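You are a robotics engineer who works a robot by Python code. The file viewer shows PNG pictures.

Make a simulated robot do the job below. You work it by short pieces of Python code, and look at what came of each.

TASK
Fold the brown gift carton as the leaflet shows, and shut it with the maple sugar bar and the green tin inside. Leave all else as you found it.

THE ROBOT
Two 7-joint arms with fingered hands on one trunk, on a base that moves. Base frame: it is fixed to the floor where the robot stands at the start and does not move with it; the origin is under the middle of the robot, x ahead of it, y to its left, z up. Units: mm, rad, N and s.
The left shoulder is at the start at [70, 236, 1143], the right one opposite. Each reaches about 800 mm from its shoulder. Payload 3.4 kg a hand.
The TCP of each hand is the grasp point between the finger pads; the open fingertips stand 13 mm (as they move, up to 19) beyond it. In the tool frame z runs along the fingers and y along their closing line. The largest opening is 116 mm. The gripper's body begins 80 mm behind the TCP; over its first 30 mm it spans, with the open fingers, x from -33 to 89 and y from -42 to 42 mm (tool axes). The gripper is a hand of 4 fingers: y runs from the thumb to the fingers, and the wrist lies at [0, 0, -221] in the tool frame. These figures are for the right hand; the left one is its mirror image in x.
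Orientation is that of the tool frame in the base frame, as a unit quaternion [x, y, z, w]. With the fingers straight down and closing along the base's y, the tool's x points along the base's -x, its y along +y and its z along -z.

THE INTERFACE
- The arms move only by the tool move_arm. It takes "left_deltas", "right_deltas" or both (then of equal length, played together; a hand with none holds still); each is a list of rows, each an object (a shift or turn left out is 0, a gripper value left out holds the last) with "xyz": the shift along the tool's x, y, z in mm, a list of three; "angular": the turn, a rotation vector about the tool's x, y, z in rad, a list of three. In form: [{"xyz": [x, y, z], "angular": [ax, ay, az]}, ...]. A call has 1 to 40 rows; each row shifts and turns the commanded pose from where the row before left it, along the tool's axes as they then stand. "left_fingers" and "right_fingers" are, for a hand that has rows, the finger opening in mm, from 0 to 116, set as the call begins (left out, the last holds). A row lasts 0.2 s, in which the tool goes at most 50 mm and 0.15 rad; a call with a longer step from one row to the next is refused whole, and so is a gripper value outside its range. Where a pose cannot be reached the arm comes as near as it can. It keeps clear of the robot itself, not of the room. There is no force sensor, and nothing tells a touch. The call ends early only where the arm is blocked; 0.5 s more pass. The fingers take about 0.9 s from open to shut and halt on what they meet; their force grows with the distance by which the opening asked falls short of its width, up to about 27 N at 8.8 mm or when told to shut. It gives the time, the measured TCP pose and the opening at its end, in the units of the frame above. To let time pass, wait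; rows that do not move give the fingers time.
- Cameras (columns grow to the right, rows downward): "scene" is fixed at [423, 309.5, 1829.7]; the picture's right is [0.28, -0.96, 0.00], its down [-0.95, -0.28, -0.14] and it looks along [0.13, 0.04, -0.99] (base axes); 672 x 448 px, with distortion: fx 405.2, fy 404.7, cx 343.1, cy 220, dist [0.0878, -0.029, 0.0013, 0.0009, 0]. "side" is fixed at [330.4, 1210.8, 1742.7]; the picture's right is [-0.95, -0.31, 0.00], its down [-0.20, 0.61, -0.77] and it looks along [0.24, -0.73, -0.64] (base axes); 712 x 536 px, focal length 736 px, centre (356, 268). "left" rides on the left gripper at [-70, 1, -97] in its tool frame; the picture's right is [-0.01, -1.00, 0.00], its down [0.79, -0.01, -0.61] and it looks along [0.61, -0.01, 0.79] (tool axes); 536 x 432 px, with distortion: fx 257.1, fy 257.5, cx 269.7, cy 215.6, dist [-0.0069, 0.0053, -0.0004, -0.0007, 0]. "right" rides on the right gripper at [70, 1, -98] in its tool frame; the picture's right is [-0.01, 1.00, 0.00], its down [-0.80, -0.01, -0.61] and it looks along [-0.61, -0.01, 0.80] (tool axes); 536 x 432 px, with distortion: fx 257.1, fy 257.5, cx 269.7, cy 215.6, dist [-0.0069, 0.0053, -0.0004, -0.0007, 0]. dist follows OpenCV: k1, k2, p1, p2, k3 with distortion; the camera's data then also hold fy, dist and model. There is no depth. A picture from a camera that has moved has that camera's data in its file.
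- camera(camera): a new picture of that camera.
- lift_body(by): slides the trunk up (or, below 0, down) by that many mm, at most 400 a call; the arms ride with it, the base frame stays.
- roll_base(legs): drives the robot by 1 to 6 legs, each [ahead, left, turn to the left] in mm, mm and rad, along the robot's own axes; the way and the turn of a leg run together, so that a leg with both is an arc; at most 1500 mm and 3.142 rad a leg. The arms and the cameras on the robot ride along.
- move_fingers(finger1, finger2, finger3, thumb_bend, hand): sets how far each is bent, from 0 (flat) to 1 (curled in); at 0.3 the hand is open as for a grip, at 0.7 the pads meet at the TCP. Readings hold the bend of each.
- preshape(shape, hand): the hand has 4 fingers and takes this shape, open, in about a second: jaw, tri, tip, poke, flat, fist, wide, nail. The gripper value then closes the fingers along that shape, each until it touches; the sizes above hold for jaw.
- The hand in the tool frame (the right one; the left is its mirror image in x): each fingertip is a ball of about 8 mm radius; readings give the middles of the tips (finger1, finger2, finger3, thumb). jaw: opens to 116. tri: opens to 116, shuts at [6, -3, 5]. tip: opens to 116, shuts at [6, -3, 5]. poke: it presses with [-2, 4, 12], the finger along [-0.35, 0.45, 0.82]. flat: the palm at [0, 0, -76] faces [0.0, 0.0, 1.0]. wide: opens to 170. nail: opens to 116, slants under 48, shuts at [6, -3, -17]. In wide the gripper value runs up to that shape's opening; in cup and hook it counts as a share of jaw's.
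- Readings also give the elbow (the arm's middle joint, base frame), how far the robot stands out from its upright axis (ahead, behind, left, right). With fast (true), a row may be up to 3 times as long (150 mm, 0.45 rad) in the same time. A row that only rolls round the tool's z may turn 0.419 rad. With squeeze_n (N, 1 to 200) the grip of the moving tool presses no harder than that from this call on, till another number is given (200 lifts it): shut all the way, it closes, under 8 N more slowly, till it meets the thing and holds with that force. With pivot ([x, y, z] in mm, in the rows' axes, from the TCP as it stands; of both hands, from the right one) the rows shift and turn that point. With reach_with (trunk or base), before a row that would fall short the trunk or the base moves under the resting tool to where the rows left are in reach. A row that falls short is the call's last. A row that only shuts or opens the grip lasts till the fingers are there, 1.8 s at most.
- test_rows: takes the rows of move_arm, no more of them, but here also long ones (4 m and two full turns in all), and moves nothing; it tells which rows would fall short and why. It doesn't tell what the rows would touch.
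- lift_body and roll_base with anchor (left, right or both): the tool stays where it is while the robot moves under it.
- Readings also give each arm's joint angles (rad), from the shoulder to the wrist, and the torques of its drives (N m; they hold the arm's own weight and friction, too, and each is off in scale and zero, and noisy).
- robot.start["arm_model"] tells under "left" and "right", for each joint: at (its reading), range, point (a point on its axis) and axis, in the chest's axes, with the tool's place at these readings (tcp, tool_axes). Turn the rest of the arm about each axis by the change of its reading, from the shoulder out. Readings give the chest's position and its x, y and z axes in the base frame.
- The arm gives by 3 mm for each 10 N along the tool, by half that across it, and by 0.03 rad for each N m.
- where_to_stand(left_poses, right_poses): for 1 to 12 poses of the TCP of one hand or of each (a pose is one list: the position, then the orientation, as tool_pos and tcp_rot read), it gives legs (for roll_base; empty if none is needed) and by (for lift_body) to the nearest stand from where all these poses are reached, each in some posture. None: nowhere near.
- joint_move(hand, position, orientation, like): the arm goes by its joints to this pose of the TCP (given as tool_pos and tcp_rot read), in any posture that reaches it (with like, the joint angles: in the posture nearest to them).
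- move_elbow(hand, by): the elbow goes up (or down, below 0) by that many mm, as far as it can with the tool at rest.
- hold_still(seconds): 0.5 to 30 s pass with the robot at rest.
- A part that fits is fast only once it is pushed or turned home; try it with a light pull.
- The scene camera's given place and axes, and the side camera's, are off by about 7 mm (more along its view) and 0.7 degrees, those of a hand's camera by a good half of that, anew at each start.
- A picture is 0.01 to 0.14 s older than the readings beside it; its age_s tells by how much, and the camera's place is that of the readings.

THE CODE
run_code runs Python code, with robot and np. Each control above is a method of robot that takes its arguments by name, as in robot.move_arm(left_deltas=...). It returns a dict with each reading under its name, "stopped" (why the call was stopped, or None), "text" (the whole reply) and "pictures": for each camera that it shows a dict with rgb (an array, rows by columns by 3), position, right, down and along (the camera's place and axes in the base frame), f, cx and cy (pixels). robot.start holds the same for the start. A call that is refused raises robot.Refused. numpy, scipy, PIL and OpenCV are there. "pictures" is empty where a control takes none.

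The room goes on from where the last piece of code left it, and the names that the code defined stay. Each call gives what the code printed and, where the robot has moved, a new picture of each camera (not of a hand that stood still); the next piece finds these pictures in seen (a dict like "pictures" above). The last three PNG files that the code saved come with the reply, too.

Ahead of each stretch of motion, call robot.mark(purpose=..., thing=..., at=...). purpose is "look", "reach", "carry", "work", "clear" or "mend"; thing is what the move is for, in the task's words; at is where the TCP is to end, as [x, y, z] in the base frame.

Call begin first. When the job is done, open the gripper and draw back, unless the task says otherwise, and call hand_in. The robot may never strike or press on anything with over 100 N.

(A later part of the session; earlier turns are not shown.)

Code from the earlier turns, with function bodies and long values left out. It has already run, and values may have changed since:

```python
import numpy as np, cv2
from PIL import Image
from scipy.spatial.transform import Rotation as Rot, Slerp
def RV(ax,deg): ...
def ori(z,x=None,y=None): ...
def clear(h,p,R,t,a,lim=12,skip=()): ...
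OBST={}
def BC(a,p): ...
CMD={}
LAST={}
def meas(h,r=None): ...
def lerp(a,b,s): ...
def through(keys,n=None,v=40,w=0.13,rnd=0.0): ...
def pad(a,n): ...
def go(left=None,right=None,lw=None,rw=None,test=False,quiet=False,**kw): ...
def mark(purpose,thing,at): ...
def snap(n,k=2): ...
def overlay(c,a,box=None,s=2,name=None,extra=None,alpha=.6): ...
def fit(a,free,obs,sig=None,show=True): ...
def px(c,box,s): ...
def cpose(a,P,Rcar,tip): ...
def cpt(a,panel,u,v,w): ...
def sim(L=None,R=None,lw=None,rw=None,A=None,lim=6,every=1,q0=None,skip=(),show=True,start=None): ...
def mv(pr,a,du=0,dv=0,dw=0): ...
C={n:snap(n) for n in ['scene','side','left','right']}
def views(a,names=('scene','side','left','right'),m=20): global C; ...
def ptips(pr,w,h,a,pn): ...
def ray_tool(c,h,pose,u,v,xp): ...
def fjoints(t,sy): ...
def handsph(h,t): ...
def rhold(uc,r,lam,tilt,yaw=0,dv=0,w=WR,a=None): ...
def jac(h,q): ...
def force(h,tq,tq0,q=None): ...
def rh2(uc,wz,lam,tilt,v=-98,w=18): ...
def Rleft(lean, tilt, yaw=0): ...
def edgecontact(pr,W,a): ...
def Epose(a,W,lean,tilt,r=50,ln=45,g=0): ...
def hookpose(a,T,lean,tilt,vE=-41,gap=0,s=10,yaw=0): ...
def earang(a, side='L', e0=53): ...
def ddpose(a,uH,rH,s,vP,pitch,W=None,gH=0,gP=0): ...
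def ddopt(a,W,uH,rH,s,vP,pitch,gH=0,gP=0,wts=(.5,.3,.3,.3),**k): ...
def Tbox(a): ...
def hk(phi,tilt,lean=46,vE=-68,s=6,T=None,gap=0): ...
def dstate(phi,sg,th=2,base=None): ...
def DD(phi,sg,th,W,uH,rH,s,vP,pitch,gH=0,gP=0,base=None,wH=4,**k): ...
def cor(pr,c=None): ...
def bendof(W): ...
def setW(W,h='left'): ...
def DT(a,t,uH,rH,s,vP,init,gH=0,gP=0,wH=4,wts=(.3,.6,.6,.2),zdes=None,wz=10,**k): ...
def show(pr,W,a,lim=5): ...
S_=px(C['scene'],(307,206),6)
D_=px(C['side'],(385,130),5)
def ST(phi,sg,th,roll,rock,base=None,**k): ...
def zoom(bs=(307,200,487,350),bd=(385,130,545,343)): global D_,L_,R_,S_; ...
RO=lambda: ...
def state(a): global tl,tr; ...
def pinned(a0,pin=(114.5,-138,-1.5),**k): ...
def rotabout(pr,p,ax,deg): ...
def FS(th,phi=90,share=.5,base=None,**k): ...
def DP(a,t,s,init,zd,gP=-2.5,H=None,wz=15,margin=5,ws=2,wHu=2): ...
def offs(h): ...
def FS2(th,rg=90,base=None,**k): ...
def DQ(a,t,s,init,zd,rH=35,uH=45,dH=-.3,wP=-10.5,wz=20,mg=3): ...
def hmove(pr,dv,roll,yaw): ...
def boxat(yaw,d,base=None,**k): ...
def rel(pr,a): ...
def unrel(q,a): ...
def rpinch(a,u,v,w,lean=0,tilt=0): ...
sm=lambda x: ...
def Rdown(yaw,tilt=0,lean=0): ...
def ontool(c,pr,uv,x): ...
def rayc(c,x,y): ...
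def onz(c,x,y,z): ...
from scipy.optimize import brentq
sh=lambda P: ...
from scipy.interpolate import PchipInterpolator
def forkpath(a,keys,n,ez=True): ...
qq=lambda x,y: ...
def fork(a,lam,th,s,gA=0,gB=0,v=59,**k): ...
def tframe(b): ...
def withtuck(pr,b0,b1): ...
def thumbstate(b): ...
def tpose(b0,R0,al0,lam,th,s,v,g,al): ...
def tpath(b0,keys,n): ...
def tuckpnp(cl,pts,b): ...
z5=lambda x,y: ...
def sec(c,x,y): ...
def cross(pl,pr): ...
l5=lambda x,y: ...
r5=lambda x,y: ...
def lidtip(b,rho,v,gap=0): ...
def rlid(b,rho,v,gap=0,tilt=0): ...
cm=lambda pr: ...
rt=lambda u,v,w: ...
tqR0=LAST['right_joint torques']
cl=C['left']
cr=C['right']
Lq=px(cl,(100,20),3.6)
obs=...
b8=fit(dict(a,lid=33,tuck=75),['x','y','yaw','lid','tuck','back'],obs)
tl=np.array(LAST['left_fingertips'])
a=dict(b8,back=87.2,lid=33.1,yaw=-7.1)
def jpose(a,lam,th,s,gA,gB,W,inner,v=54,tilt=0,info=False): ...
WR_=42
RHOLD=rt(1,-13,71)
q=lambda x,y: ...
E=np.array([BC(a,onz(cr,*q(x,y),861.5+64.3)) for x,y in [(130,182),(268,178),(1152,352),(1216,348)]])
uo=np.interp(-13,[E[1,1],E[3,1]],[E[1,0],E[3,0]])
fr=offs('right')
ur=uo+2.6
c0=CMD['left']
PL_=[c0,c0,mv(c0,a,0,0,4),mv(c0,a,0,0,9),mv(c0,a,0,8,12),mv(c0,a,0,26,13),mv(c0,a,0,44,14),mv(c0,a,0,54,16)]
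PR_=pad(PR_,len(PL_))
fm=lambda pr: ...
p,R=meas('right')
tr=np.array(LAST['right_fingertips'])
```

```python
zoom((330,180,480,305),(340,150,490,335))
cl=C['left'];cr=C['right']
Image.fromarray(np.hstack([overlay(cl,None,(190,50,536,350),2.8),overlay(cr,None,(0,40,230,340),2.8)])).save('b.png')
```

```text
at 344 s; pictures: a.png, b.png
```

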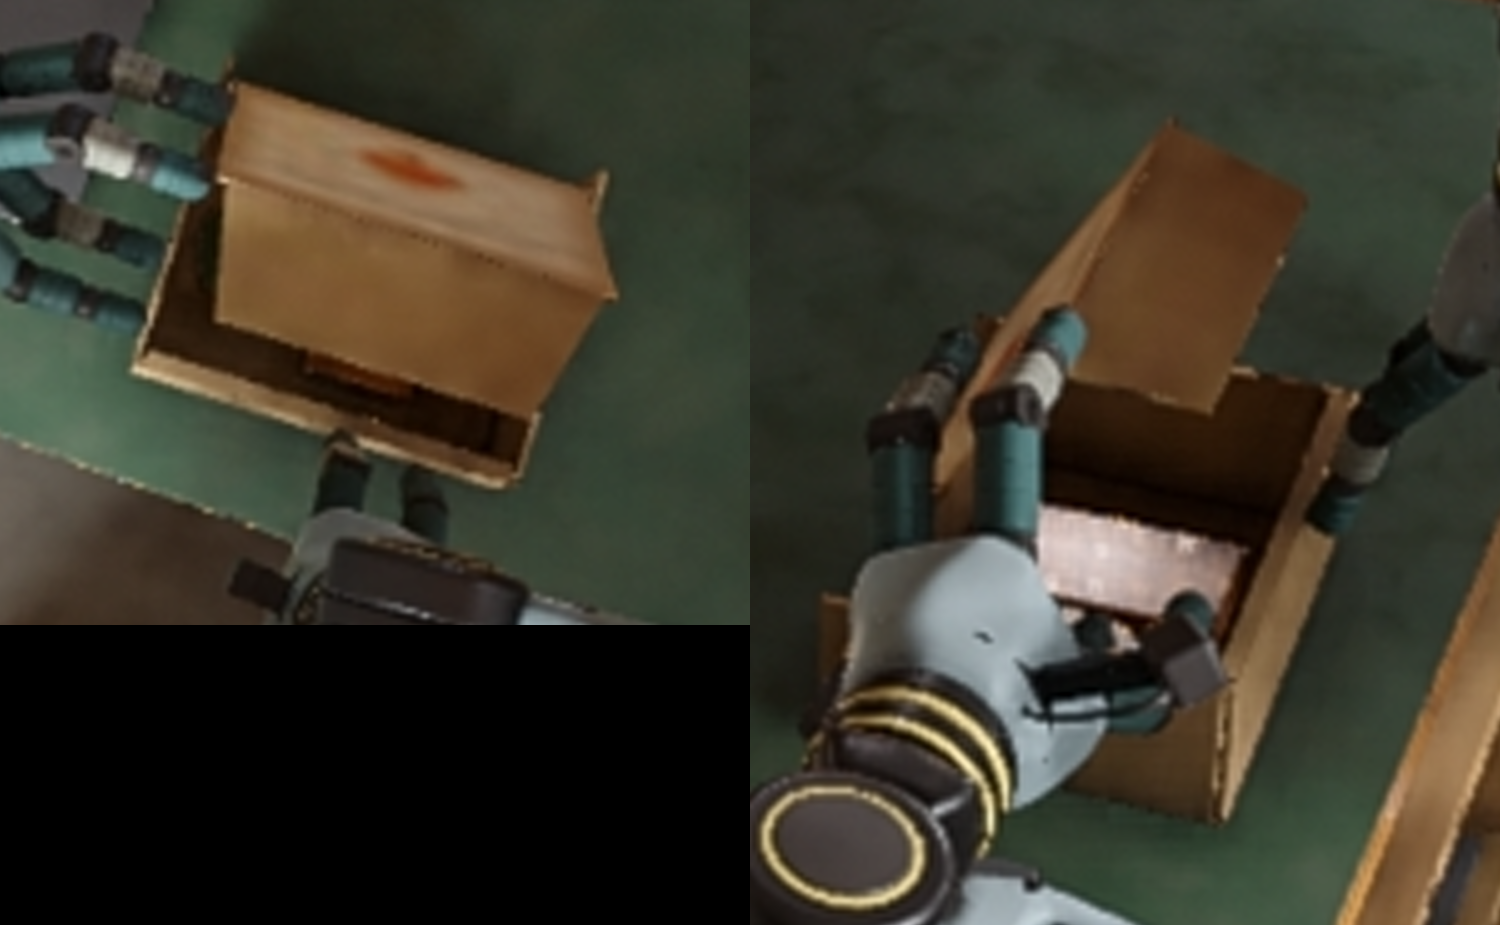

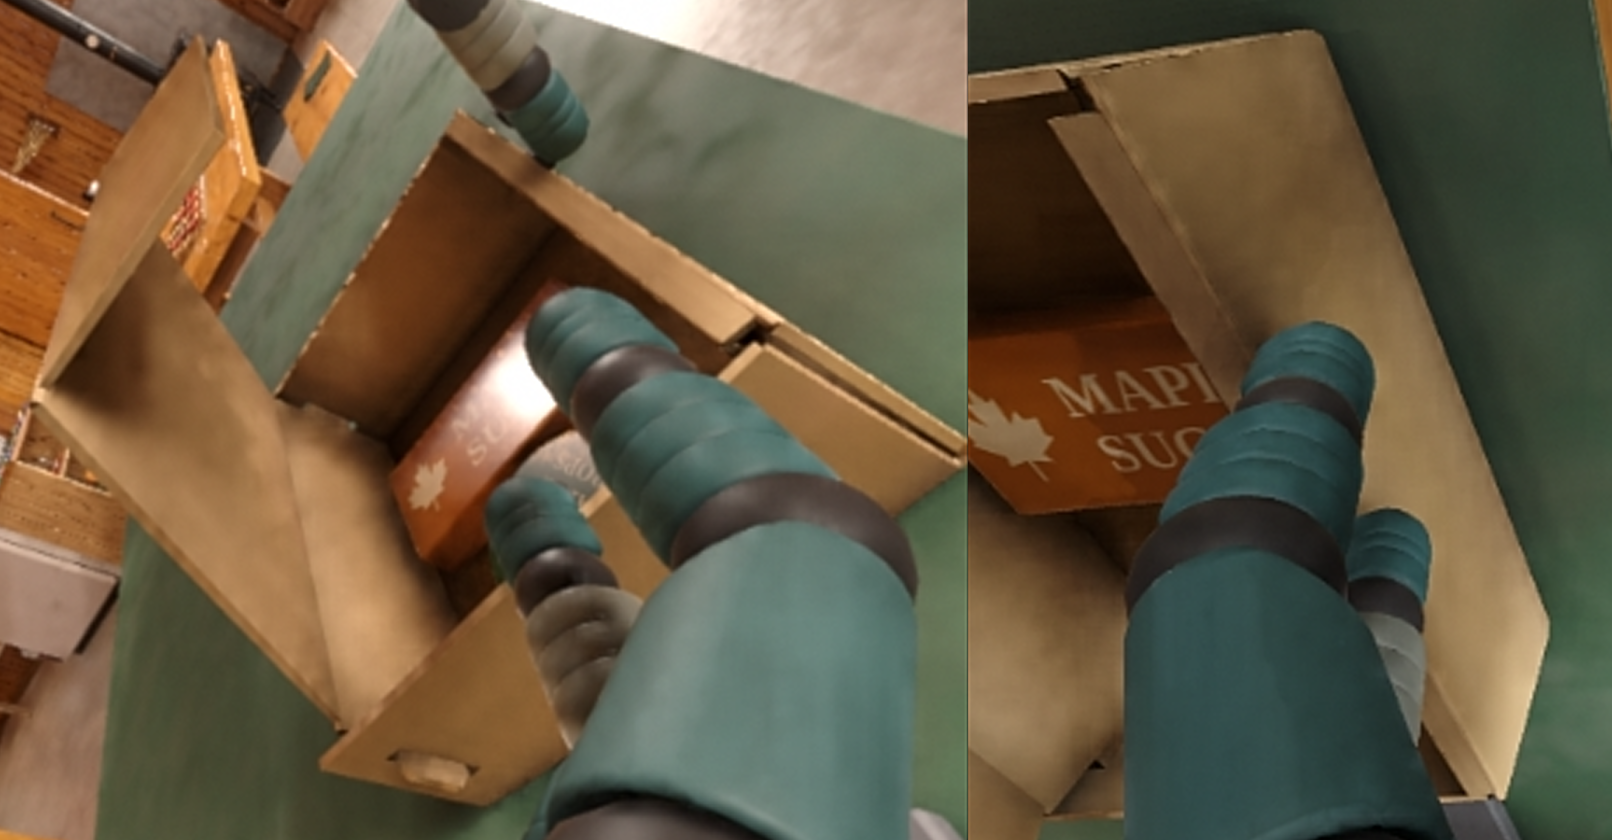

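```python
Lq=px(cl,(190,50),2.8);Rq=px(cr,(-968/2.8,40),2.8)
obs=[Lq(('tuck',372,-66,-3),198,35),Lq(('tuck',372,66,0),226,138),Lq(('lid',317.5,83,-3),33,408),Lq(('sL',145,150,-3),319,767),Lq(('sL',145,90,-3),486,807),Lq(('front',-65,-88.5,-3),462,110),Lq(('front',-65,88.5,-3),783,319),
Rq(('front',-2,88.5,-3),1549,628),Rq(('front',-65,88.5,-3),1506,800),Rq(('front',-2,-88.5,-3),1322,36),
S_(('lid',317.5,-83,-1.5),617,297),S_(('lid',317.5,83,-1.5),217,178),S_(('tuck',372,66,-3),215,319),S_(('tuck',372,-66,-3),533,415),S_(('sL',145,150,-1.5),232,60),S_(('sR',145,-150,-1.5),605,171),S_(('front',-65,88.5,-1.5),132,370),S_(('front',-65,-88.5,-1.5),515,488),
D_(('lid',317.5,-83,-1.5),1174,119),D_(('tuck',372,-66,-1.5),1306,200),D_(('tuck',372,66,-1.5),1213,413),D_(('sL',145,150,-1.5),821,595),D_(('front',-2,88.5,-3),1226,822)]
b9=fit(dict(a,x=480,y=205,yaw=0),['x','y','yaw','lid','tuck'],obs);a=b9
tl=np.array(LAST['left_fingertips']);tr=np.array(LAST['right_fingertips'])
print(clear('left',*meas('left'),tl,a,20),clear('right',*meas('right'),tr,a,14))
p,R=meas('right');print([BC(a,p+R@t).round(1).tolist() for t in tr[2:]]);p,R=meas('left');print([BC(a,p+R@t).round(1).tolist() for t in tl])
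E=np.array([BC(a,onz(cr,(x-968)/2.8,40+y/2.8,861.5+64.3)) for x,y in [(1047,120),(1099,111),(1463,797),(1492,795)]]);print(E.round(1));print(OBST)
```

```text
{'x': '482.4+-0.6', 'y': '198.0+-0.6', 'yaw': '-1.6+-0.1', 'lid': '33.6+-0.2', 'tuck': '70.6+-0.6'} cam shifts [ 0.5 -1.1 -0.4  0.   2.4  0.5 -0.1  0.1 -0.1  0.1 -0.1  0.1]
[(('tuck', 372, -66, -3), [-0.4, -0.1]), (('tuck', 372, 66, 0), [-0.0, 0.7]), (('lid', 317.5, 83, -3), [0.6, 1.1]), (('sL', 145, 150, -3), [-0.9, 0.4]), (('sL', 145, 90, -3), [-1.4, -0.9]), (('front', -65, -88.5, -3), [-0.3, -1.4]), (('front', -65, 88.5, -3), [1.2, -2.4]), (('front', -2, 88.5, -3), [0.2, 0.2]), (('front', -65, 88.5, -3), [0.9, -0.5]), (('front', -2, -88.5, -3), [-0.7, 0.0]), (('lid', 317.5, -83, -1.5), [0.1, 1.1]), (('lid', 317.5, 83, -1.5), [-0.6, -0.3]), (('tuck', 372, 66, -3), [-0.3, 0.1]), (('tuck', 372, -66, -3), [0.0, 1.1]), (('sL', 145, 150, -1.5), [-0.0, -1.3]), (('sR', 145, -150, -1.5), [0.4, -0.3]), (('front', -65, 88.5, -1.5), [0.5, -0.9]), (('front', -65, -88.5, -1.5), [0.6, -0.0]), (('lid', 317.5, -83, -1.5), [0.3, 0.1]), (('tuck', 372, -66, -1.5), [0.7, -0.6]), (('tuck', 372, 66, -1.5), [0.0, 0.0]), (('sL', 145, 150, -1.5), [-0.7, 0.2]), (('front', -2, 88.5, -3), [-0.3, 1.7])]
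['lid:f2t 19.3(out)', 'sL:f3t 13.1(out)'] ['front:f3t 1.2(out)', 'ridge:f3t 1.2(out)', 'inner:f3t 7.4(in)', 'eR:f4t 8.6(out)']
[[-12.4, -9.1, 66.9], [-16.3, -45.6, 67.0]]
[[61.2, 92.0, 197.5], [94.8, 91.4, 180.4], [43.6, 97.8, 82.7], [12.2, 97.6, 100.1]]
[[  4.2 -83.3  64.3]
 [ -3.4 -83.6  64.3]
 [  5.4  85.8  64.3]
 [ -2.9  85.5  64.3]]
{'tray': (array([614.9, 445.5, 864.5]), array([[ 1. ,  0.1,  0. ],
       [-0.1,  1. , -0. ],
       [-0. ,  0. ,  1. ]]), array([ 76. , 118. ,   3.7])), 'bar': (array([628. , 409.3, 877.5]), array([[ 1. ,  0.1,  0. ],
       [-0.1,  1. , -0. ],
       [-0. ,  0. ,  1. ]]), array([49., 26., 10.])), 'tin': (array([600.4, 510.4, 878.5]), array([[ 1. ,  0.1,  0. ],
       [-0.1,  1. , -0. ],
       [-0. ,  0. ,  1. ]]), array([28., 28., 11.])), 'leaflet': (array([874. , 473.6, 996.6]), array([[ 0.5,  0. , -0.9],
       [-0. ,  1. ,  0. ],
       [ 0.9,  0. ,  0.5]]), array([151.1, 225. ,   3. ])), 'rim': (array([687.8, 441.6, 868. ]), array([[ 1. ,  0.1,  0. ],
       [-0.1,  1. , -0. ],
       [-0. ,  0. ,  1. ]]), array([  4., 118.,   5.]))}
at 344 s; pictures: none, as the robot has not moved
```

```python
OBST.pop('bar');OBST.pop('tin')
rt=lambda u,v,w:cpose(a,(u,v,w),ori((0,0,-1),y=(-1,0,0)),(0,-66,5))
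fr=offs('right');fl=offs('left');Rm=meas('right');Lm=meas('left')
PRm=through([Rm,mv(Rm,a,-2,0,17),rt(1.6,-13,82)],n=5,rnd=5)
J0=jpose(a,33.6,70.6,37,7,6,WR_,True);H0=mv(J0,a,0,48,0)
PLm=through([Lm,mv(lerp(Lm,H0,0.25),a,0,17,0),H0],n=10,rnd=10)
sim(L=PLm[:5],R=PRm,lw=93,rw=116,A=a,lim=12);sim(L=PLm[4:],lw=42,A=a,lim=14)
print([BC(a,p).round(0).tolist() for p,R in PLm])
```

```text
0 L q[0.5 0.6 -0.3 1.3 2.2 -1.5 -0.9] [] R q[1.7 0.2 -1.7 1.8 -1.5 1.4 1.7] ['front:f3t 5.7(out)', 'ridge:f3t 5.7(out)', 'inner:f3t 10.6(in)', 'eR:f4t 11.9(out)']
 1 L q[0.5 0.6 -0.3 1.3 2.2 -1.5 -0.8] [] R q[1.7 0.2 -1.7 1.8 -1.4 1.4 1.7] ['front:f3t 9.9(out)', 'ridge:f3t 9.9(out)']
 2 L q[0.5 0.6 -0.3 1.3 2.2 -1.5 -0.7] [] R q[1.7 0.2 -1.7 1.8 -1.4 1.4 1.7] []
 3 L q[0.5 0.6 -0.3 1.3 2.3 -1.5 -0.6] [] R q[1.7 0.2 -1.7 1.8 -1.4 1.4 1.6] ['front:f4t 11.4(in)', 'ridge:f3t 10.9(out)', 'inner:f3t 11.1(in)']
 4 L q[0.5 0.7 -0.3 1.3 2.3 -1.5 -0.5] [] R q[1.7 0.2 -1.7 1.8 -1.4 1.4 1.6] ['front:f3t 11.6(in)', 'ridge:f3t 10.2(out)', 'inner:f4t 10.2(in)']
 0 L q[0.5 0.7 -0.3 1.3 2.3 -1.5 -0.5] []
 1 L q[0.5 0.7 -0.4 1.3 2.3 -1.5 -0.4] []
 2 L q[0.6 0.7 -0.4 1.3 2.3 -1.5 -0.3] []
 3 L q[0.6 0.7 -0.4 1.4 2.3 -1.5 -0.2] []
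 4 L q[0.6 0.7 -0.4 1.4 2.3 -1.4 -0.1] []
 5 L q[0.6 0.7 -0.4 1.4 2.4 -1.4 -0.1] []
[[53.0, 103.0, 142.0], [54.0, 110.0, 144.0], [55.0, 113.0, 148.0], [56.0, 113.0, 152.0], [57.0, 112.0, 156.0], [58.0, 113.0, 160.0], [59.0, 111.0, 163.0], [60.0, 109.0, 167.0], [61.0, 108.0, 170.0], [61.0, 107.0, 171.0]]
at 344 s; pictures: none, as the robot has not moved
```

```python
mark('mend','hold on the carton (front ridge)',rt(1.6,-13,71)[0])
r=go(left=[fl(p) for p in PLm[:5]],right=[fr(p) for p in PRm],quiet=True)
tqR0=LAST['right_joint torques']
cr=snap('right');p,R=meas('right');print([BC(a,p+R@np.array(t)).round(1).tolist() for t in [(-19,-66,5),(19,-66,5)]],LAST['right_bend'],LAST['right_fingertips'])
Image.fromarray(np.hstack([overlay(cr,None,(65,0,175,70),7),overlay(cr,None,(130,245,240,315),7)])).save('b.png')
```

```text
[[-0.1, 8.5, 82.1], [0.0, -29.5, 82.1]] [0.3, 0.3, 0.3, 0.23] [[18.9, 66.4, 4.9], [-19.0, 65.5, 4.1], [-19.1, -66.2, 5.0], [17.8, -66.2, 4.9]]
at 345 s; pictures: scene, right, left, side, b.png
```

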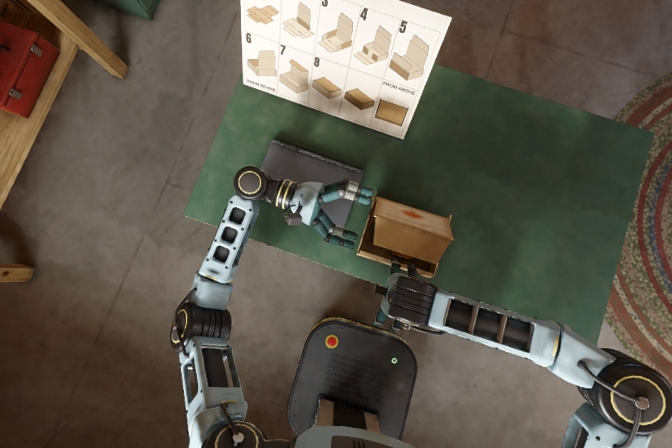

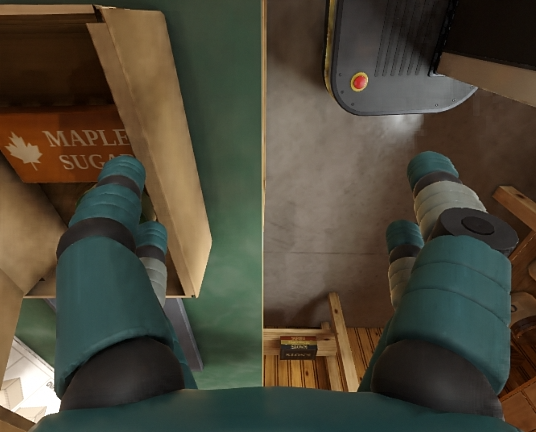

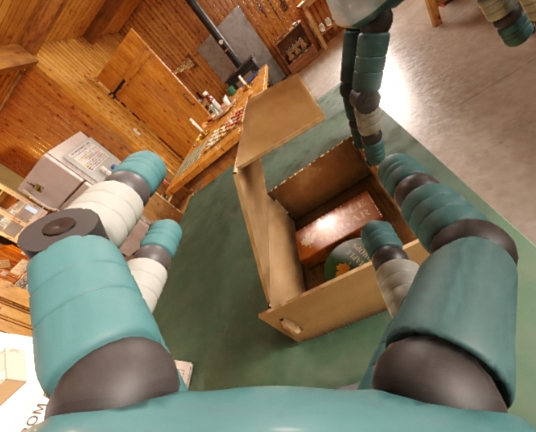

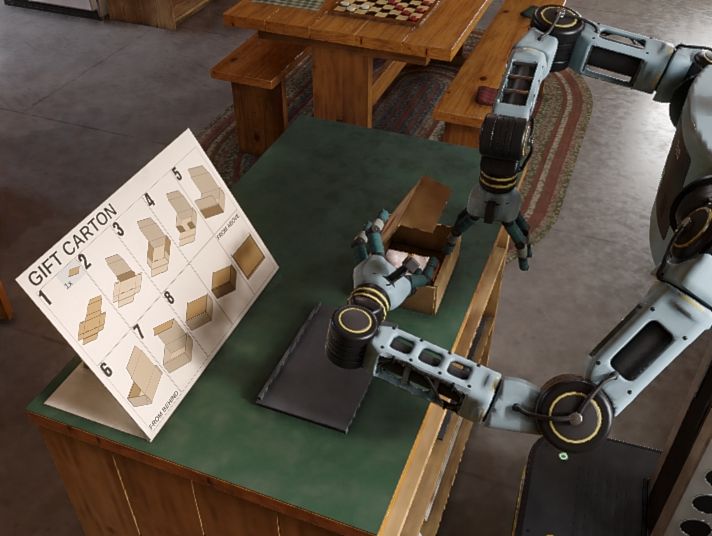

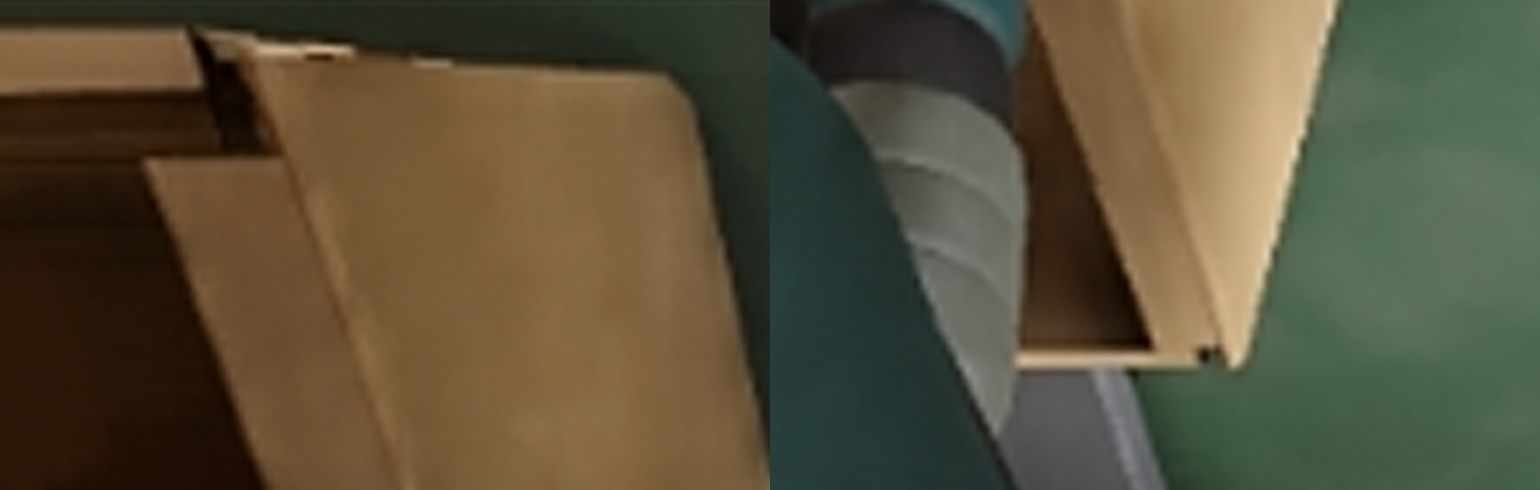

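```python
q=lambda x,y:(65+x/7,y/7) if x<770 else (130+(x-770)/7,245+y/7)
E=np.array([BC(a,onz(cr,*q(x,y),861.5+64.3)) for x,y in [(143,160),(284,156),(1157,350),(1220,346)]]);print(E.round(1))
uo=np.interp(-13,[E[1,1],E[3,1]],[E[1,0],E[3,0]]);ur=uo+4.7;print(uo,ur)
fr=offs('right');fl=offs('left')
PR_=[fr(rt(ur,-11,w_)) for w_ in (77,72.5,69,66.5,65.3)]
r=go(left=[fl(p) for p in PLm[5:]],right=PR_,lw=WR_)
p,R=meas('right');tr=np.array(LAST['right_fingertips'])
print(force('right',LAST['right_joint torques'],tqR0),[BC(a,p+R@t).round(1).tolist() for t in tr[2:]],meas('left')[0]-H0[0])
views(a)
```

```text
[[  4.8 -84.   64.3]
 [ -2.8 -84.1  64.3]
 [  4.   85.4  64.3]
 [ -3.2  84.7  64.3]]
-2.975939107419085 1.724060892580915
t 347.2 stopped None
left [ 546.5  302.2 1032.1] err (array([-2.8 , -1.56, -1.05]), array([ 0.2 ,  0.33, -0.17])) w 40.7 q [0.562, 0.698, -0.387, 1.381, 2.346, -1.436, -0.094] tq [11.07, 4.8, 4.8, 5.2, 0.85, 0.02, 0.05] 
   tips [[-19.4, 28.5, 5.1], [18.3, 27.9, 4.8], [19.7, -28.7, 4.9], [-18.9, -29.0, 4.5]] bend [0.56, 0.56, 0.56, 0.56] elbow [246.8, 554.3, 1004.9]
right [419.8 189.6 933.8] err (array([0.64, 3.82, 5.6 ]), array([ 0.12, -1.61, -0.12])) w 114.1 q [1.714, 0.195, -1.754, 1.785, -1.491, 1.386, 1.604] tq [7.57, 0.59, 1.5, 0.63, 0.61, -0.06, 0.04] 
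   tips [[18.9, 66.4, 4.9], [-19.0, 65.5, 4.1], [-18.6, -68.4, 4.1], [19.0, -66.5, 3.3]] bend [0.3, 0.3, 0.28, 0.31] elbow [379.9, -114.0, 1208.4]
(array([ -1. ,  -1.1, -17.4]), array([214., 351.,  19.]), array([ 0.5,  0.3, -0.4, -0.2,  0.1, -0.1, -0. ])) [[6.2, 8.2, 69.9], [4.1, -29.4, 70.5]] [ 0.  -1.1 -0.7]
scene (336, 170, 473, 296) 5.693
side (333, 154, 480, 335) 4.309
at 347 s; pictures: scene, right, left, side, a.png, b.png
```

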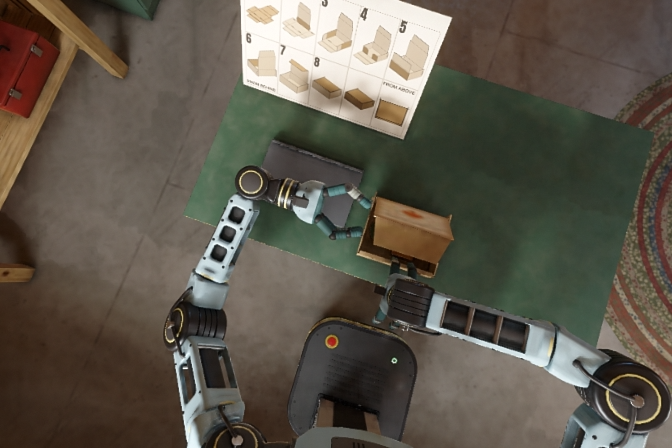

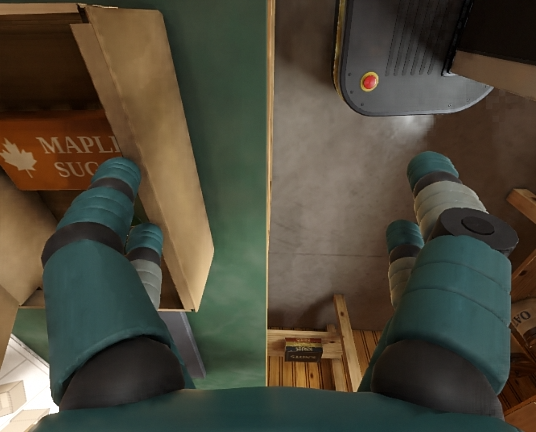

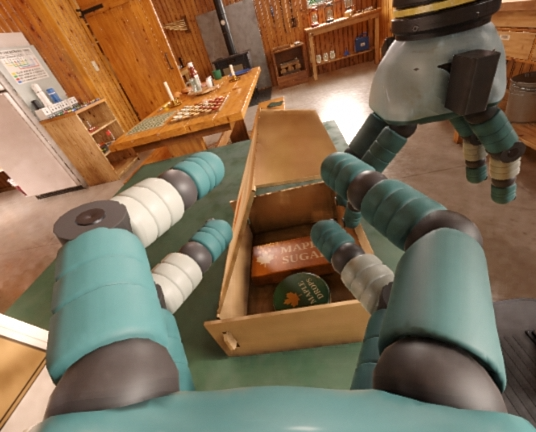

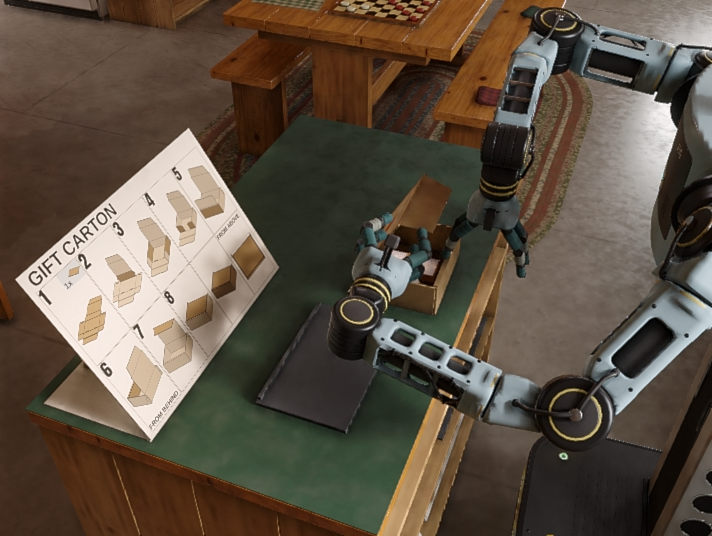

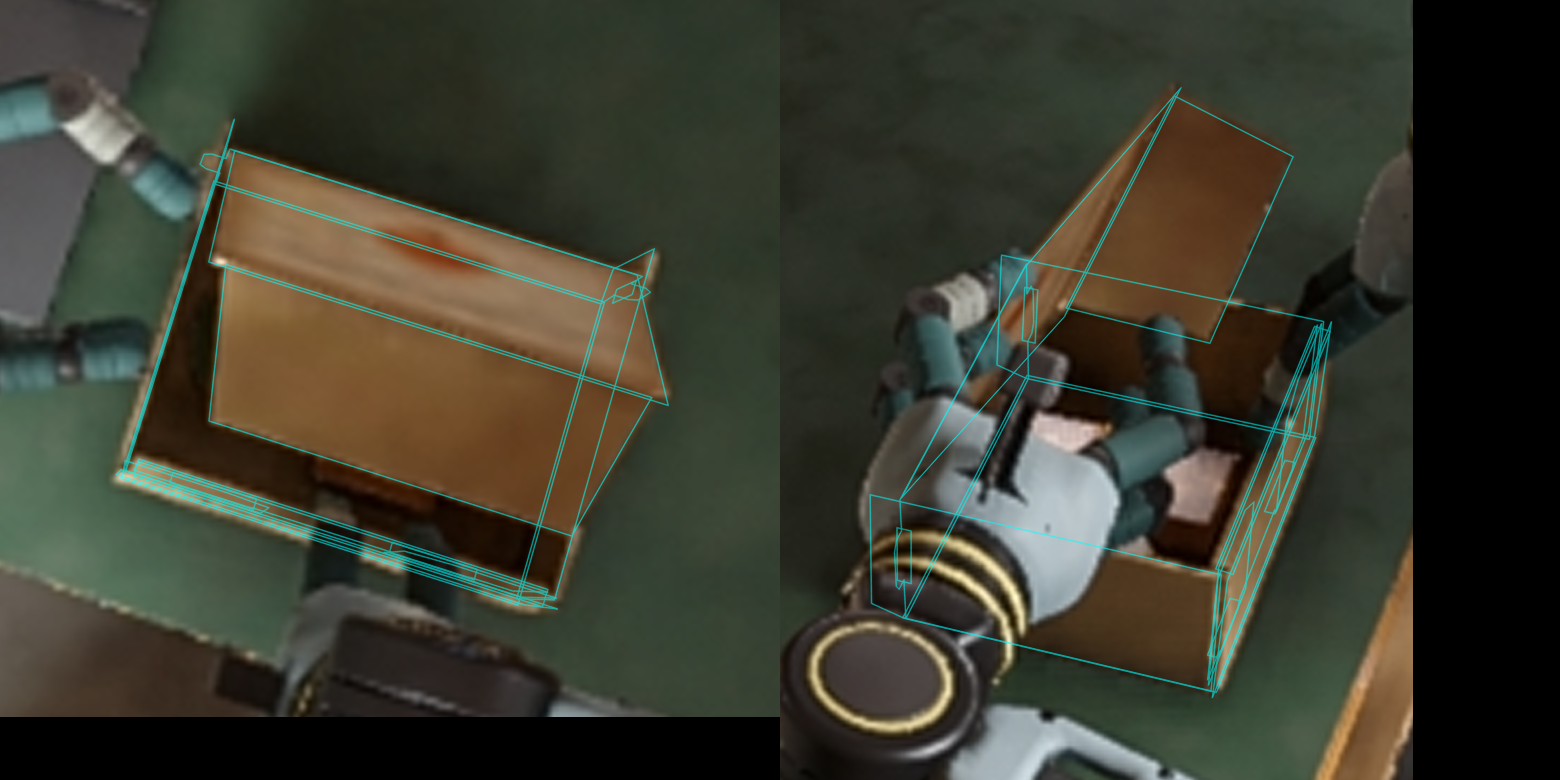

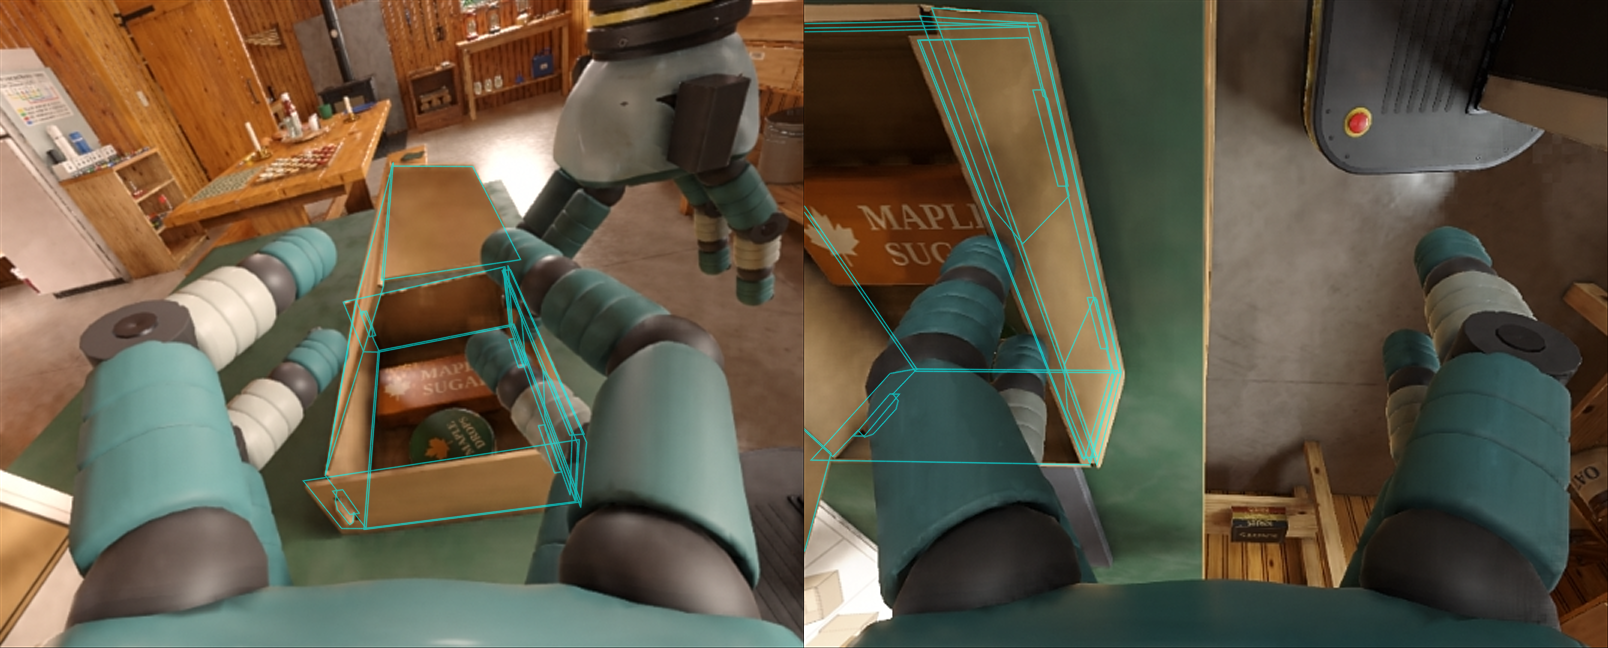

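```python
def jpath(a,keys,n,W,inner,ez=0.35,**kw):
    K_=np.array(keys,float);Ps=[jpose(a,*k,W,inner,**kw) for k in K_]
    t=np.r_[0,np.cumsum([max(np.linalg.norm(Rot.from_matrix(p[1].T@q_[1]).as_rotvec())/0.13,np.linalg.norm(p[0]-q_[0])/14) for p,q_ in zip(Ps[:-1],Ps[1:])])]
    f=PchipInterpolator(t/t[-1],K_,axis=0);x=np.arange(1,n+1)/n;x=(1-ez)*x+ez*(3*x*x-2*x**3)
    ks=f(x);return [jpose(a,*k,W,inner,**kw) for k in ks],[dict(a,lid=k[0],tuck=k[1]) for k in ks]
keys=[(33.6,70.6,37,7,6),(32,62,36,1.5,1),(30,40,36,0.5,0.5),(28,15,35.5,0,0),(27,-12,35,0,0),(26,-38,34,0,0.5)]
PB_,AB_=jpath(a,keys,17,41,True)
J0=jpose(a,*keys[0],41,True)
PI_=through([meas('left'),J0],n=4)
sim(L=PI_+PB_,lw=41,A=[a]*4+AB_,lim=7,every=1)
fl=offs('left');go(left=[fl(p) for p in PI_+PB_],test=True);
```

```text
0 L q[0.6 0.7 -0.4 1.4 2.3 -1.4 -0.1] []
 1 L q[0.6 0.7 -0.4 1.4 2.3 -1.4 -0.1] ['lid:f2t 6.6(out)']
 2 L q[0.6 0.6 -0.4 1.4 2.3 -1.4 -0.1] ['lid:f2t 6.9(out)']
 3 L q[0.6 0.6 -0.4 1.4 2.3 -1.3 -0.1] ['tuck:f3t 6.9(in)']
 4 L q[0.6 0.6 -0.4 1.4 2.3 -1.3 -0.0] ['lid:f2t 5.8(out)', 'tuck:f3m 5.0(in)']
 5 L q[0.6 0.6 -0.5 1.4 2.3 -1.3 0.1] ['lid:f2t 4.6(out)', 'tuck:f3m 3.1(in)']
 6 L q[0.6 0.6 -0.5 1.4 2.3 -1.3 0.1] ['lid:f2t 3.5(out)', 'tuck:f3m 1.5(in)']
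 7 L q[0.6 0.6 -0.5 1.4 2.3 -1.3 0.2] ['lid:f2t 2.6(out)', 'tuck:f3m 0.3(in)']
 8 L q[0.6 0.7 -0.5 1.4 2.3 -1.3 0.3] ['lid:f2t 2.0(out)', 'tuck:f3m -0.4(in)']
 9 L q[0.6 0.7 -0.5 1.4 2.3 -1.3 0.3] ['lid:f2t 1.7(out)', 'tuck:f3m -0.2(in)']
10 L q[0.7 0.7 -0.5 1.4 2.4 -1.3 0.5] ['lid:f2t 1.5(out)', 'tuck:f3m 0.3(in)']
11 L q[0.7 0.7 -0.6 1.4 2.4 -1.3 0.6] ['lid:f2t 1.3(out)', 'tuck:f3t 0.3(in)']
12 L q[0.7 0.7 -0.6 1.4 2.4 -1.3 0.7] ['lid:f2t 1.1(out)', 'tuck:f3t 0.1(in)']
13 L q[0.7 0.7 -0.6 1.3 2.4 -1.3 0.8] ['lid:f2t 1.0(out)', 'tuck:f3t 0.0(in)']
14 L q[0.8 0.7 -0.6 1.3 2.4 -1.3 0.9] ['lid:f2t 1.0(out)', 'tuck:f3t -0.0(in)']
15 L q[0.8 0.7 -0.6 1.3 2.4 -1.3 1.0] ['lid:f2t 1.0(out)', 'tuck:f3t -0.0(in)']
16 L q[0.8 0.7 -0.7 1.3 2.4 -1.3 1.0] ['lid:f2t 1.0(out)', 'tuck:f3t 0.0(in)']
17 L q[0.8 0.7 -0.7 1.2 2.5 -1.3 1.1] ['lid:f2t 1.0(out)', 'tuck:f3t 0.0(in)']
18 L q[0.9 0.6 -0.7 1.2 2.5 -1.3 1.2] ['lid:f2m 0.5(out)', 'tuck:f3t 0.0(in)']
19 L q[0.9 0.6 -0.7 1.2 2.5 -1.3 1.3] ['lid:f2m -0.3(out)', 'tuck:f3t -0.0(in)']
20 L q[0.9 0.6 -0.7 1.1 2.5 -1.3 1.3] ['lid:f2m -0.9(out)', 'tuck:f3t 0.0(in)']
21 rows: every row is in reach
left fingertips at the last pose, as now bent (base frame): [[625.0, 250.0, 1031.0], [589.0, 251.0, 1019.0], [569.0, 251.0, 1072.0], [604.0, 250.0, 1086.0]]
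at 347 s; pictures: scene, side
```

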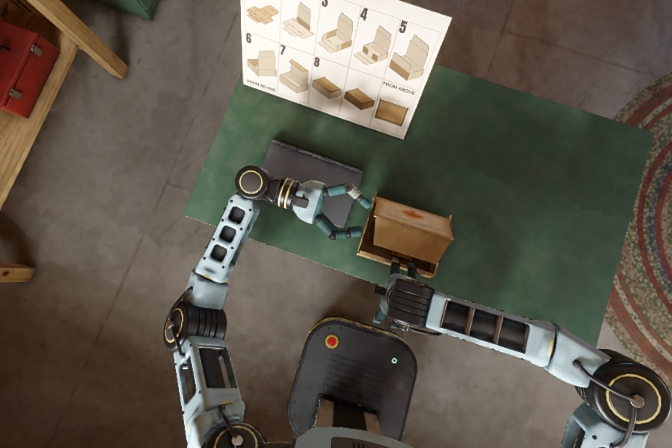

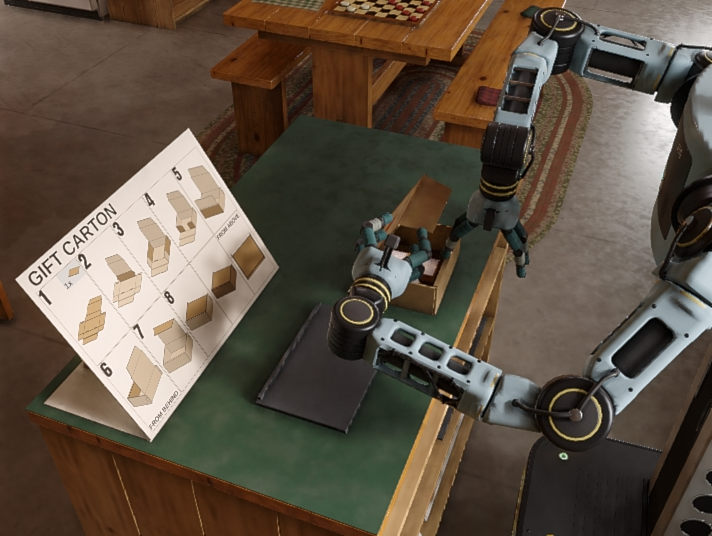

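```python
mark('mend','tuck flap of the lid',PB_[11][0])
r=go(left=[fl(p) for p in PI_+PB_[:12]])
print(AB_[11]['lid'],AB_[11]['tuck'],meas('left')[0]-PB_[11][0])
views(AB_[11])
```

```text
t 351.1 stopped None
left [ 577.5  257.9 1057. ] err (array([-2.8 ,  1.85, -0.81]), array([ 0.1 , -0.23, -0.13])) w 41.9 q [0.775, 0.668, -0.621, 1.309, 2.419, -1.312, 0.956] tq [12.65, 3.07, 5.12, 5.32, 1.02, -0.15, 0.16] 
   tips [[-19.4, 28.5, 5.1], [18.8, 30.9, 5.4], [19.0, -30.2, 4.7], [-18.9, -29.0, 4.5]] bend [0.56, 0.55, 0.55, 0.56] elbow [285.1, 541.9, 1025.9]
right [419.7 189.  934.5] err (array([0.54, 3.22, 6.3 ]), array([ 0.12, -1.78, -0.12])) w 115.3 q [1.719, 0.195, -1.752, 1.789, -1.491, 1.388, 1.606] tq [6.32, -0.26, 1.19, 0.83, 0.97, -0.04, 0.04] 
   tips [[18.9, 66.4, 4.9], [-19.0, 65.5, 4.1], [-19.0, -66.2, 5.4], [19.8, -65.4, 3.9]] bend [0.3, 0.3, 0.3, 0.31] elbow [379.9, -114.0, 1208.4]
27.390182937098224 -0.5341084448633701 [0.  3.4 0.2]
scene (336, 170, 475, 296) 5.612
side (333, 132, 480, 335) 3.842
at 351 s; pictures: scene, left, side, a.png, b.png
```

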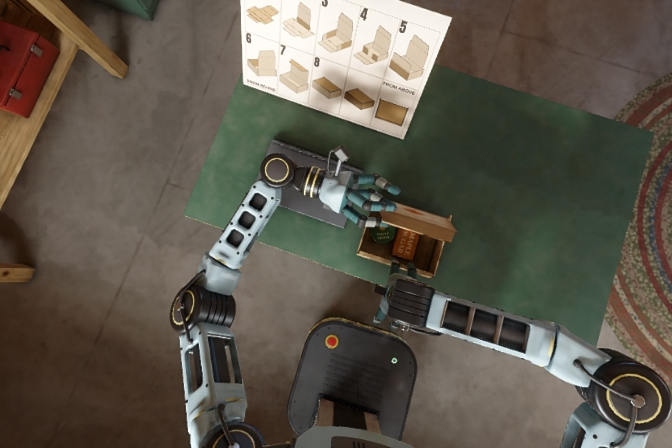

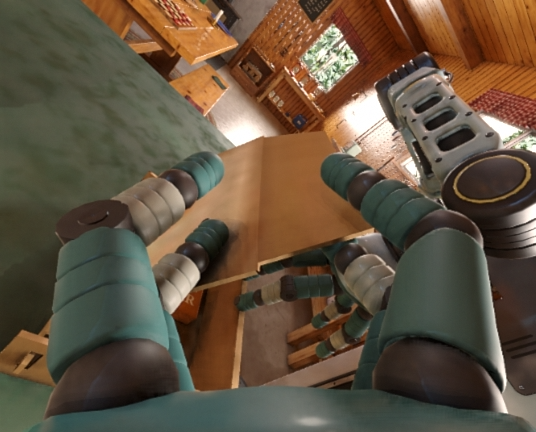

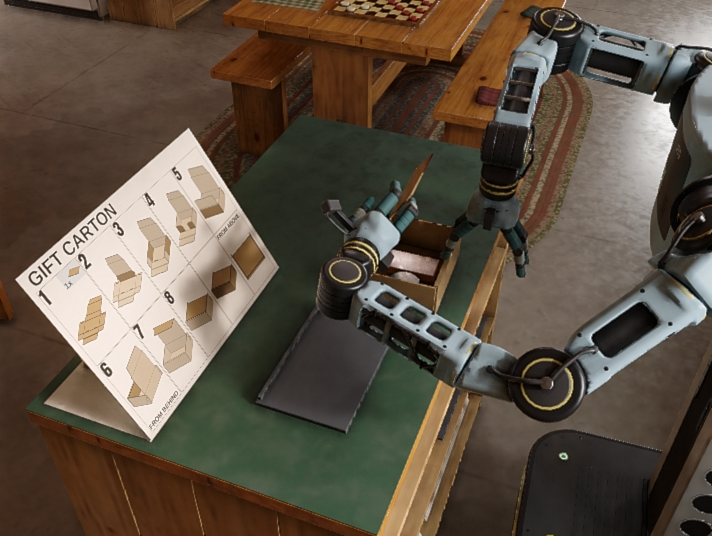

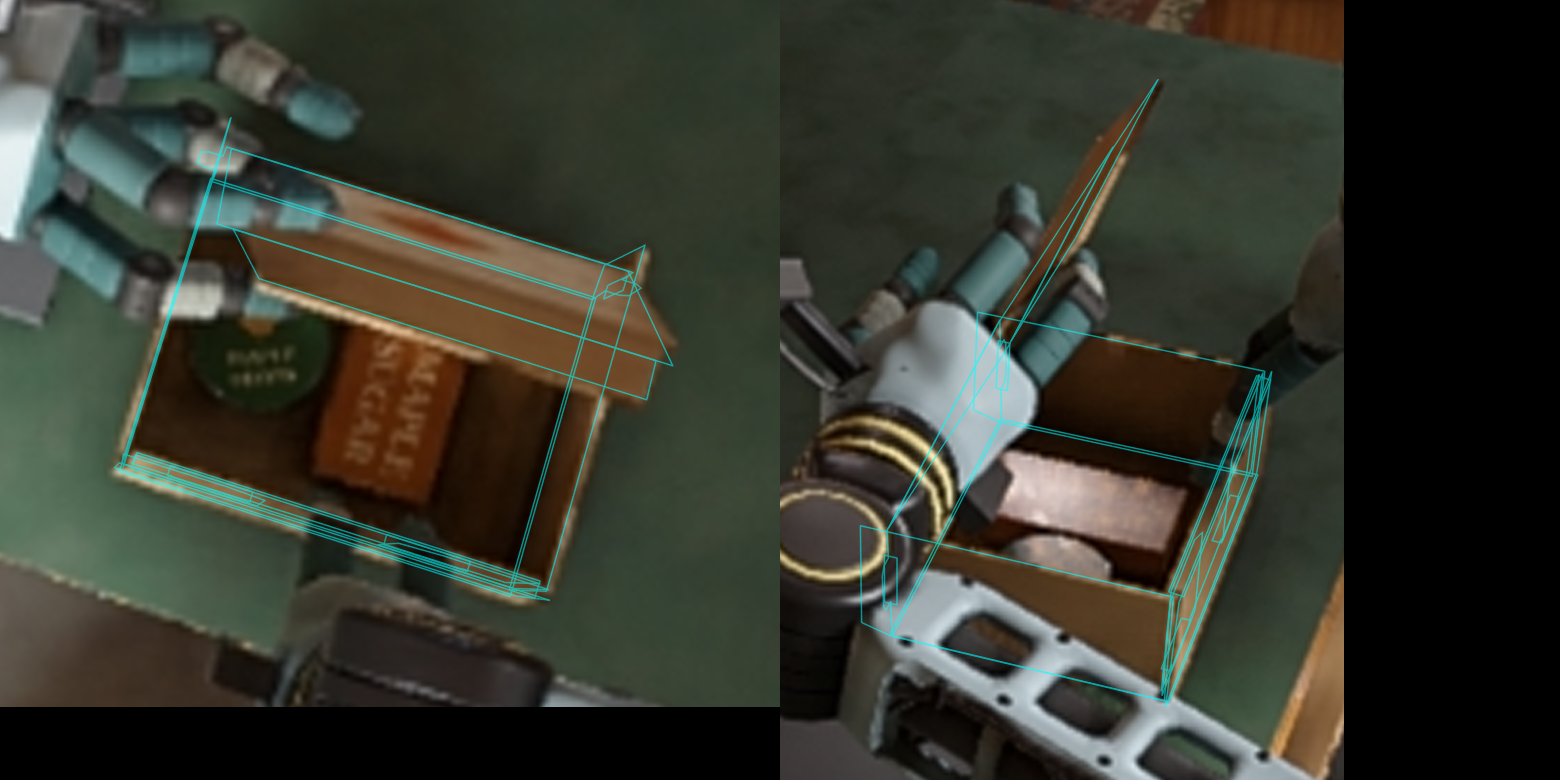

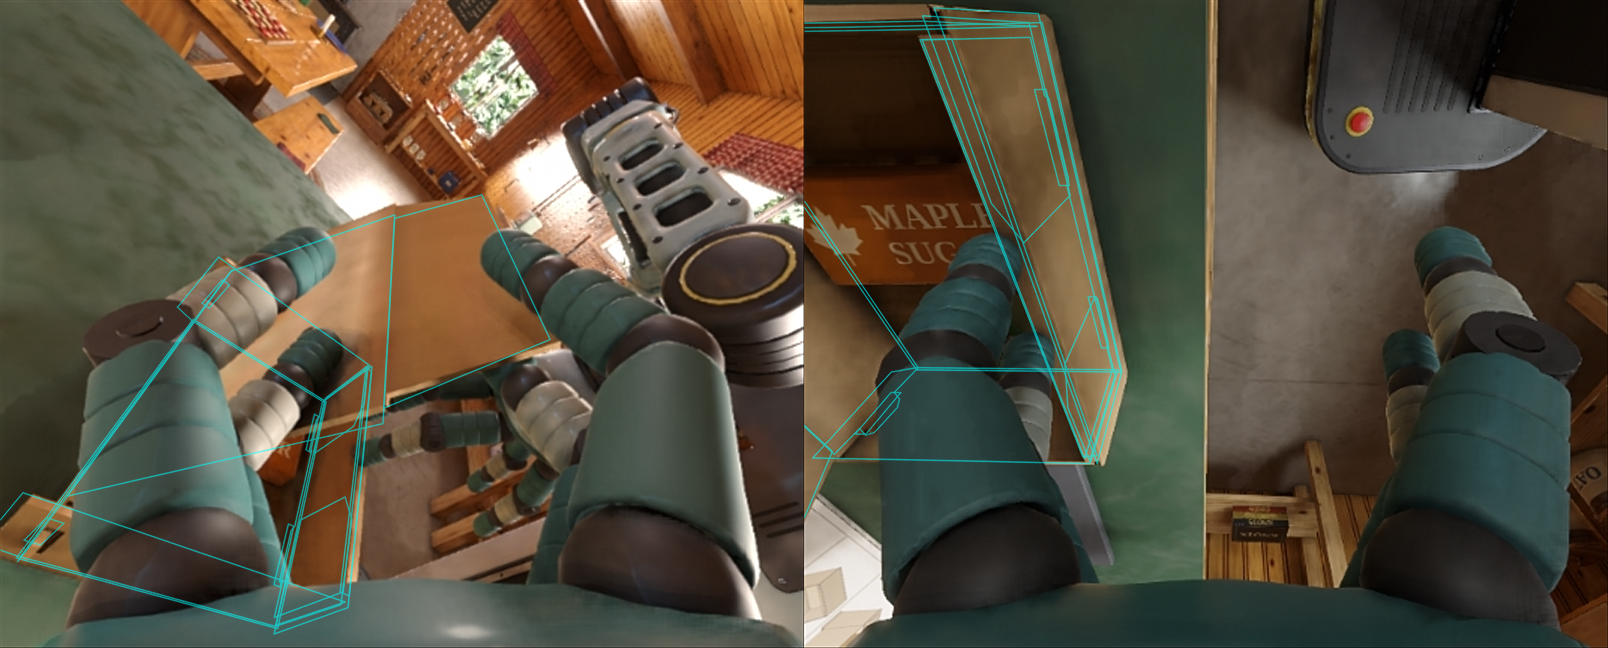

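```python
cl=C['left'];Lq=px(cl,(0,0),1.5);Dq=px(C['side'],(333-780/3.842,132),3.842);Sq=px(C['scene'],(336,170),5.612)
obs=[Lq(('tuck',372,-66,-3),484,196),Lq(('tuck',372,66,-3),558,343),Lq(('lid',317.5,-83,-3),393,205),Lq(('lid',317.5,83,-3),385,409),Lq(('sL',145,150,-3),28,494),Dq(('tuck',372,-66,-1.5),1162,82),Sq(('lid',317.5,-83,-1.5),677,344),Sq(('tuck',372,-66,-1.5),643,408),Sq(('tuck',372,66,-1.5),257,285)]
b10=fit(dict(AB_[11],x=a['x']-1.5),['lid','tuck','back'],obs)
tl=np.array(LAST['left_fingertips'])
print(clear('left',*meas('left'),tl,b10,10),ptips(meas('left'),tl,'left',b10,'tuck')[2],ptips(meas('left'),tl,'left',b10,'lid')[1])
```

```text
{'lid': '24.9+-3.7', 'tuck': '9.6+-1.7', 'back': '87.7+-2.4'} cam shifts [-1.3 -0.7  1.9  0.2 -0.   0.1  0.4 -0.   0. ]
[(('tuck', 372, -66, -3), [1.3, 0.3]), (('tuck', 372, 66, -3), [-0.3, -1.1]), (('lid', 317.5, -83, -3), [1.4, 0.2]), (('lid', 317.5, 83, -3), [-0.6, -0.2]), (('sL', 145, 150, -3), [0.0, 3.8]), (('tuck', 372, -66, -1.5), [0.5, 0.3]), (('lid', 317.5, -83, -1.5), [0.0, 1.8]), (('tuck', 372, -66, -1.5), [-0.0, -0.0]), (('tuck', 372, 66, -1.5), [-0.2, 0.3])]
['lid:f2t 0.6(out)', 'tuck:f3t -1.8(in)'] [354.9  57.7   6.2] [296.5  57.  -10.6]
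at 351 s; pictures: none, as the robot has not moved
```

```python
k12=(AB_[11]['lid'],AB_[11]['tuck'],35.2,0,0)
keys2=[k12,(26.5,-22,34.5,0,0.2),(26,-43,33.5,0,0.5)]
PB2,AB2=jpath(a,keys2,7,41,True)
sim(L=PB2,lw=41,A=AB2,lim=7,every=2)
PL_=[fl(mv(p,a,0,-1.5*(i+1)/7,0)) for i,p in enumerate(PB2)]
r=go(left=PL_)
views(dict(AB2[-1],lid=22,tuck=-27))
```

```text
0 L q[0.8 0.7 -0.6 1.3 2.4 -1.3 1.0] ['lid:f2t 1.0(out)', 'tuck:f3t 0.0(in)']
 2 L q[0.8 0.7 -0.7 1.2 2.4 -1.3 1.1] ['lid:f2t 1.1(out)', 'tuck:f3t -0.0(in)']
 4 L q[0.9 0.6 -0.7 1.2 2.5 -1.3 1.3] ['lid:f2m -0.2(out)', 'tuck:f3t -0.0(in)']
 6 L q[0.9 0.6 -0.7 1.1 2.5 -1.3 1.4] ['lid:f2m -1.5(out)', 'tuck:f3t 0.0(in)']
t 353.3 stopped None
left [ 598.9  254.9 1049.1] err (array([-2.54,  0.93, -2.09]), array([ 0.07, -0.16,  0.06])) w 41.0 q [0.876, 0.637, -0.733, 1.166, 2.477, -1.332, 1.34] tq [11.91, 3.04, 3.98, 4.36, 0.32, -0.01, 0.12] 
   tips [[-19.4, 28.5, 5.1], [19.0, 26.8, 5.6], [18.8, -29.3, 3.3], [-18.9, -29.0, 4.5]] bend [0.56, 0.57, 0.55, 0.56] elbow [301.2, 533.2, 1039.2]
right [419.8 188.9 934.6] err (array([0.64, 3.12, 6.4 ]), array([ 0.2 , -1.86, -0.21])) w 116.0 q [1.719, 0.195, -1.752, 1.787, -1.491, 1.389, 1.606] tq [6.05, -0.78, 1.16, 1.28, 1.19, 0.07, 0.04] 
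   tips [[18.9, 66.4, 4.9], [-19.0, 65.5, 4.1], [-19.0, -66.2, 5.4], [18.4, -65.6, 4.9]] bend [0.3, 0.3, 0.3, 0.3] elbow [379.9, -114.0, 1208.4]
scene (336, 170, 478, 296) 5.493
side (333, 123, 480, 335) 3.679
at 353 s; pictures: scene, left, side, a.png, b.png
```

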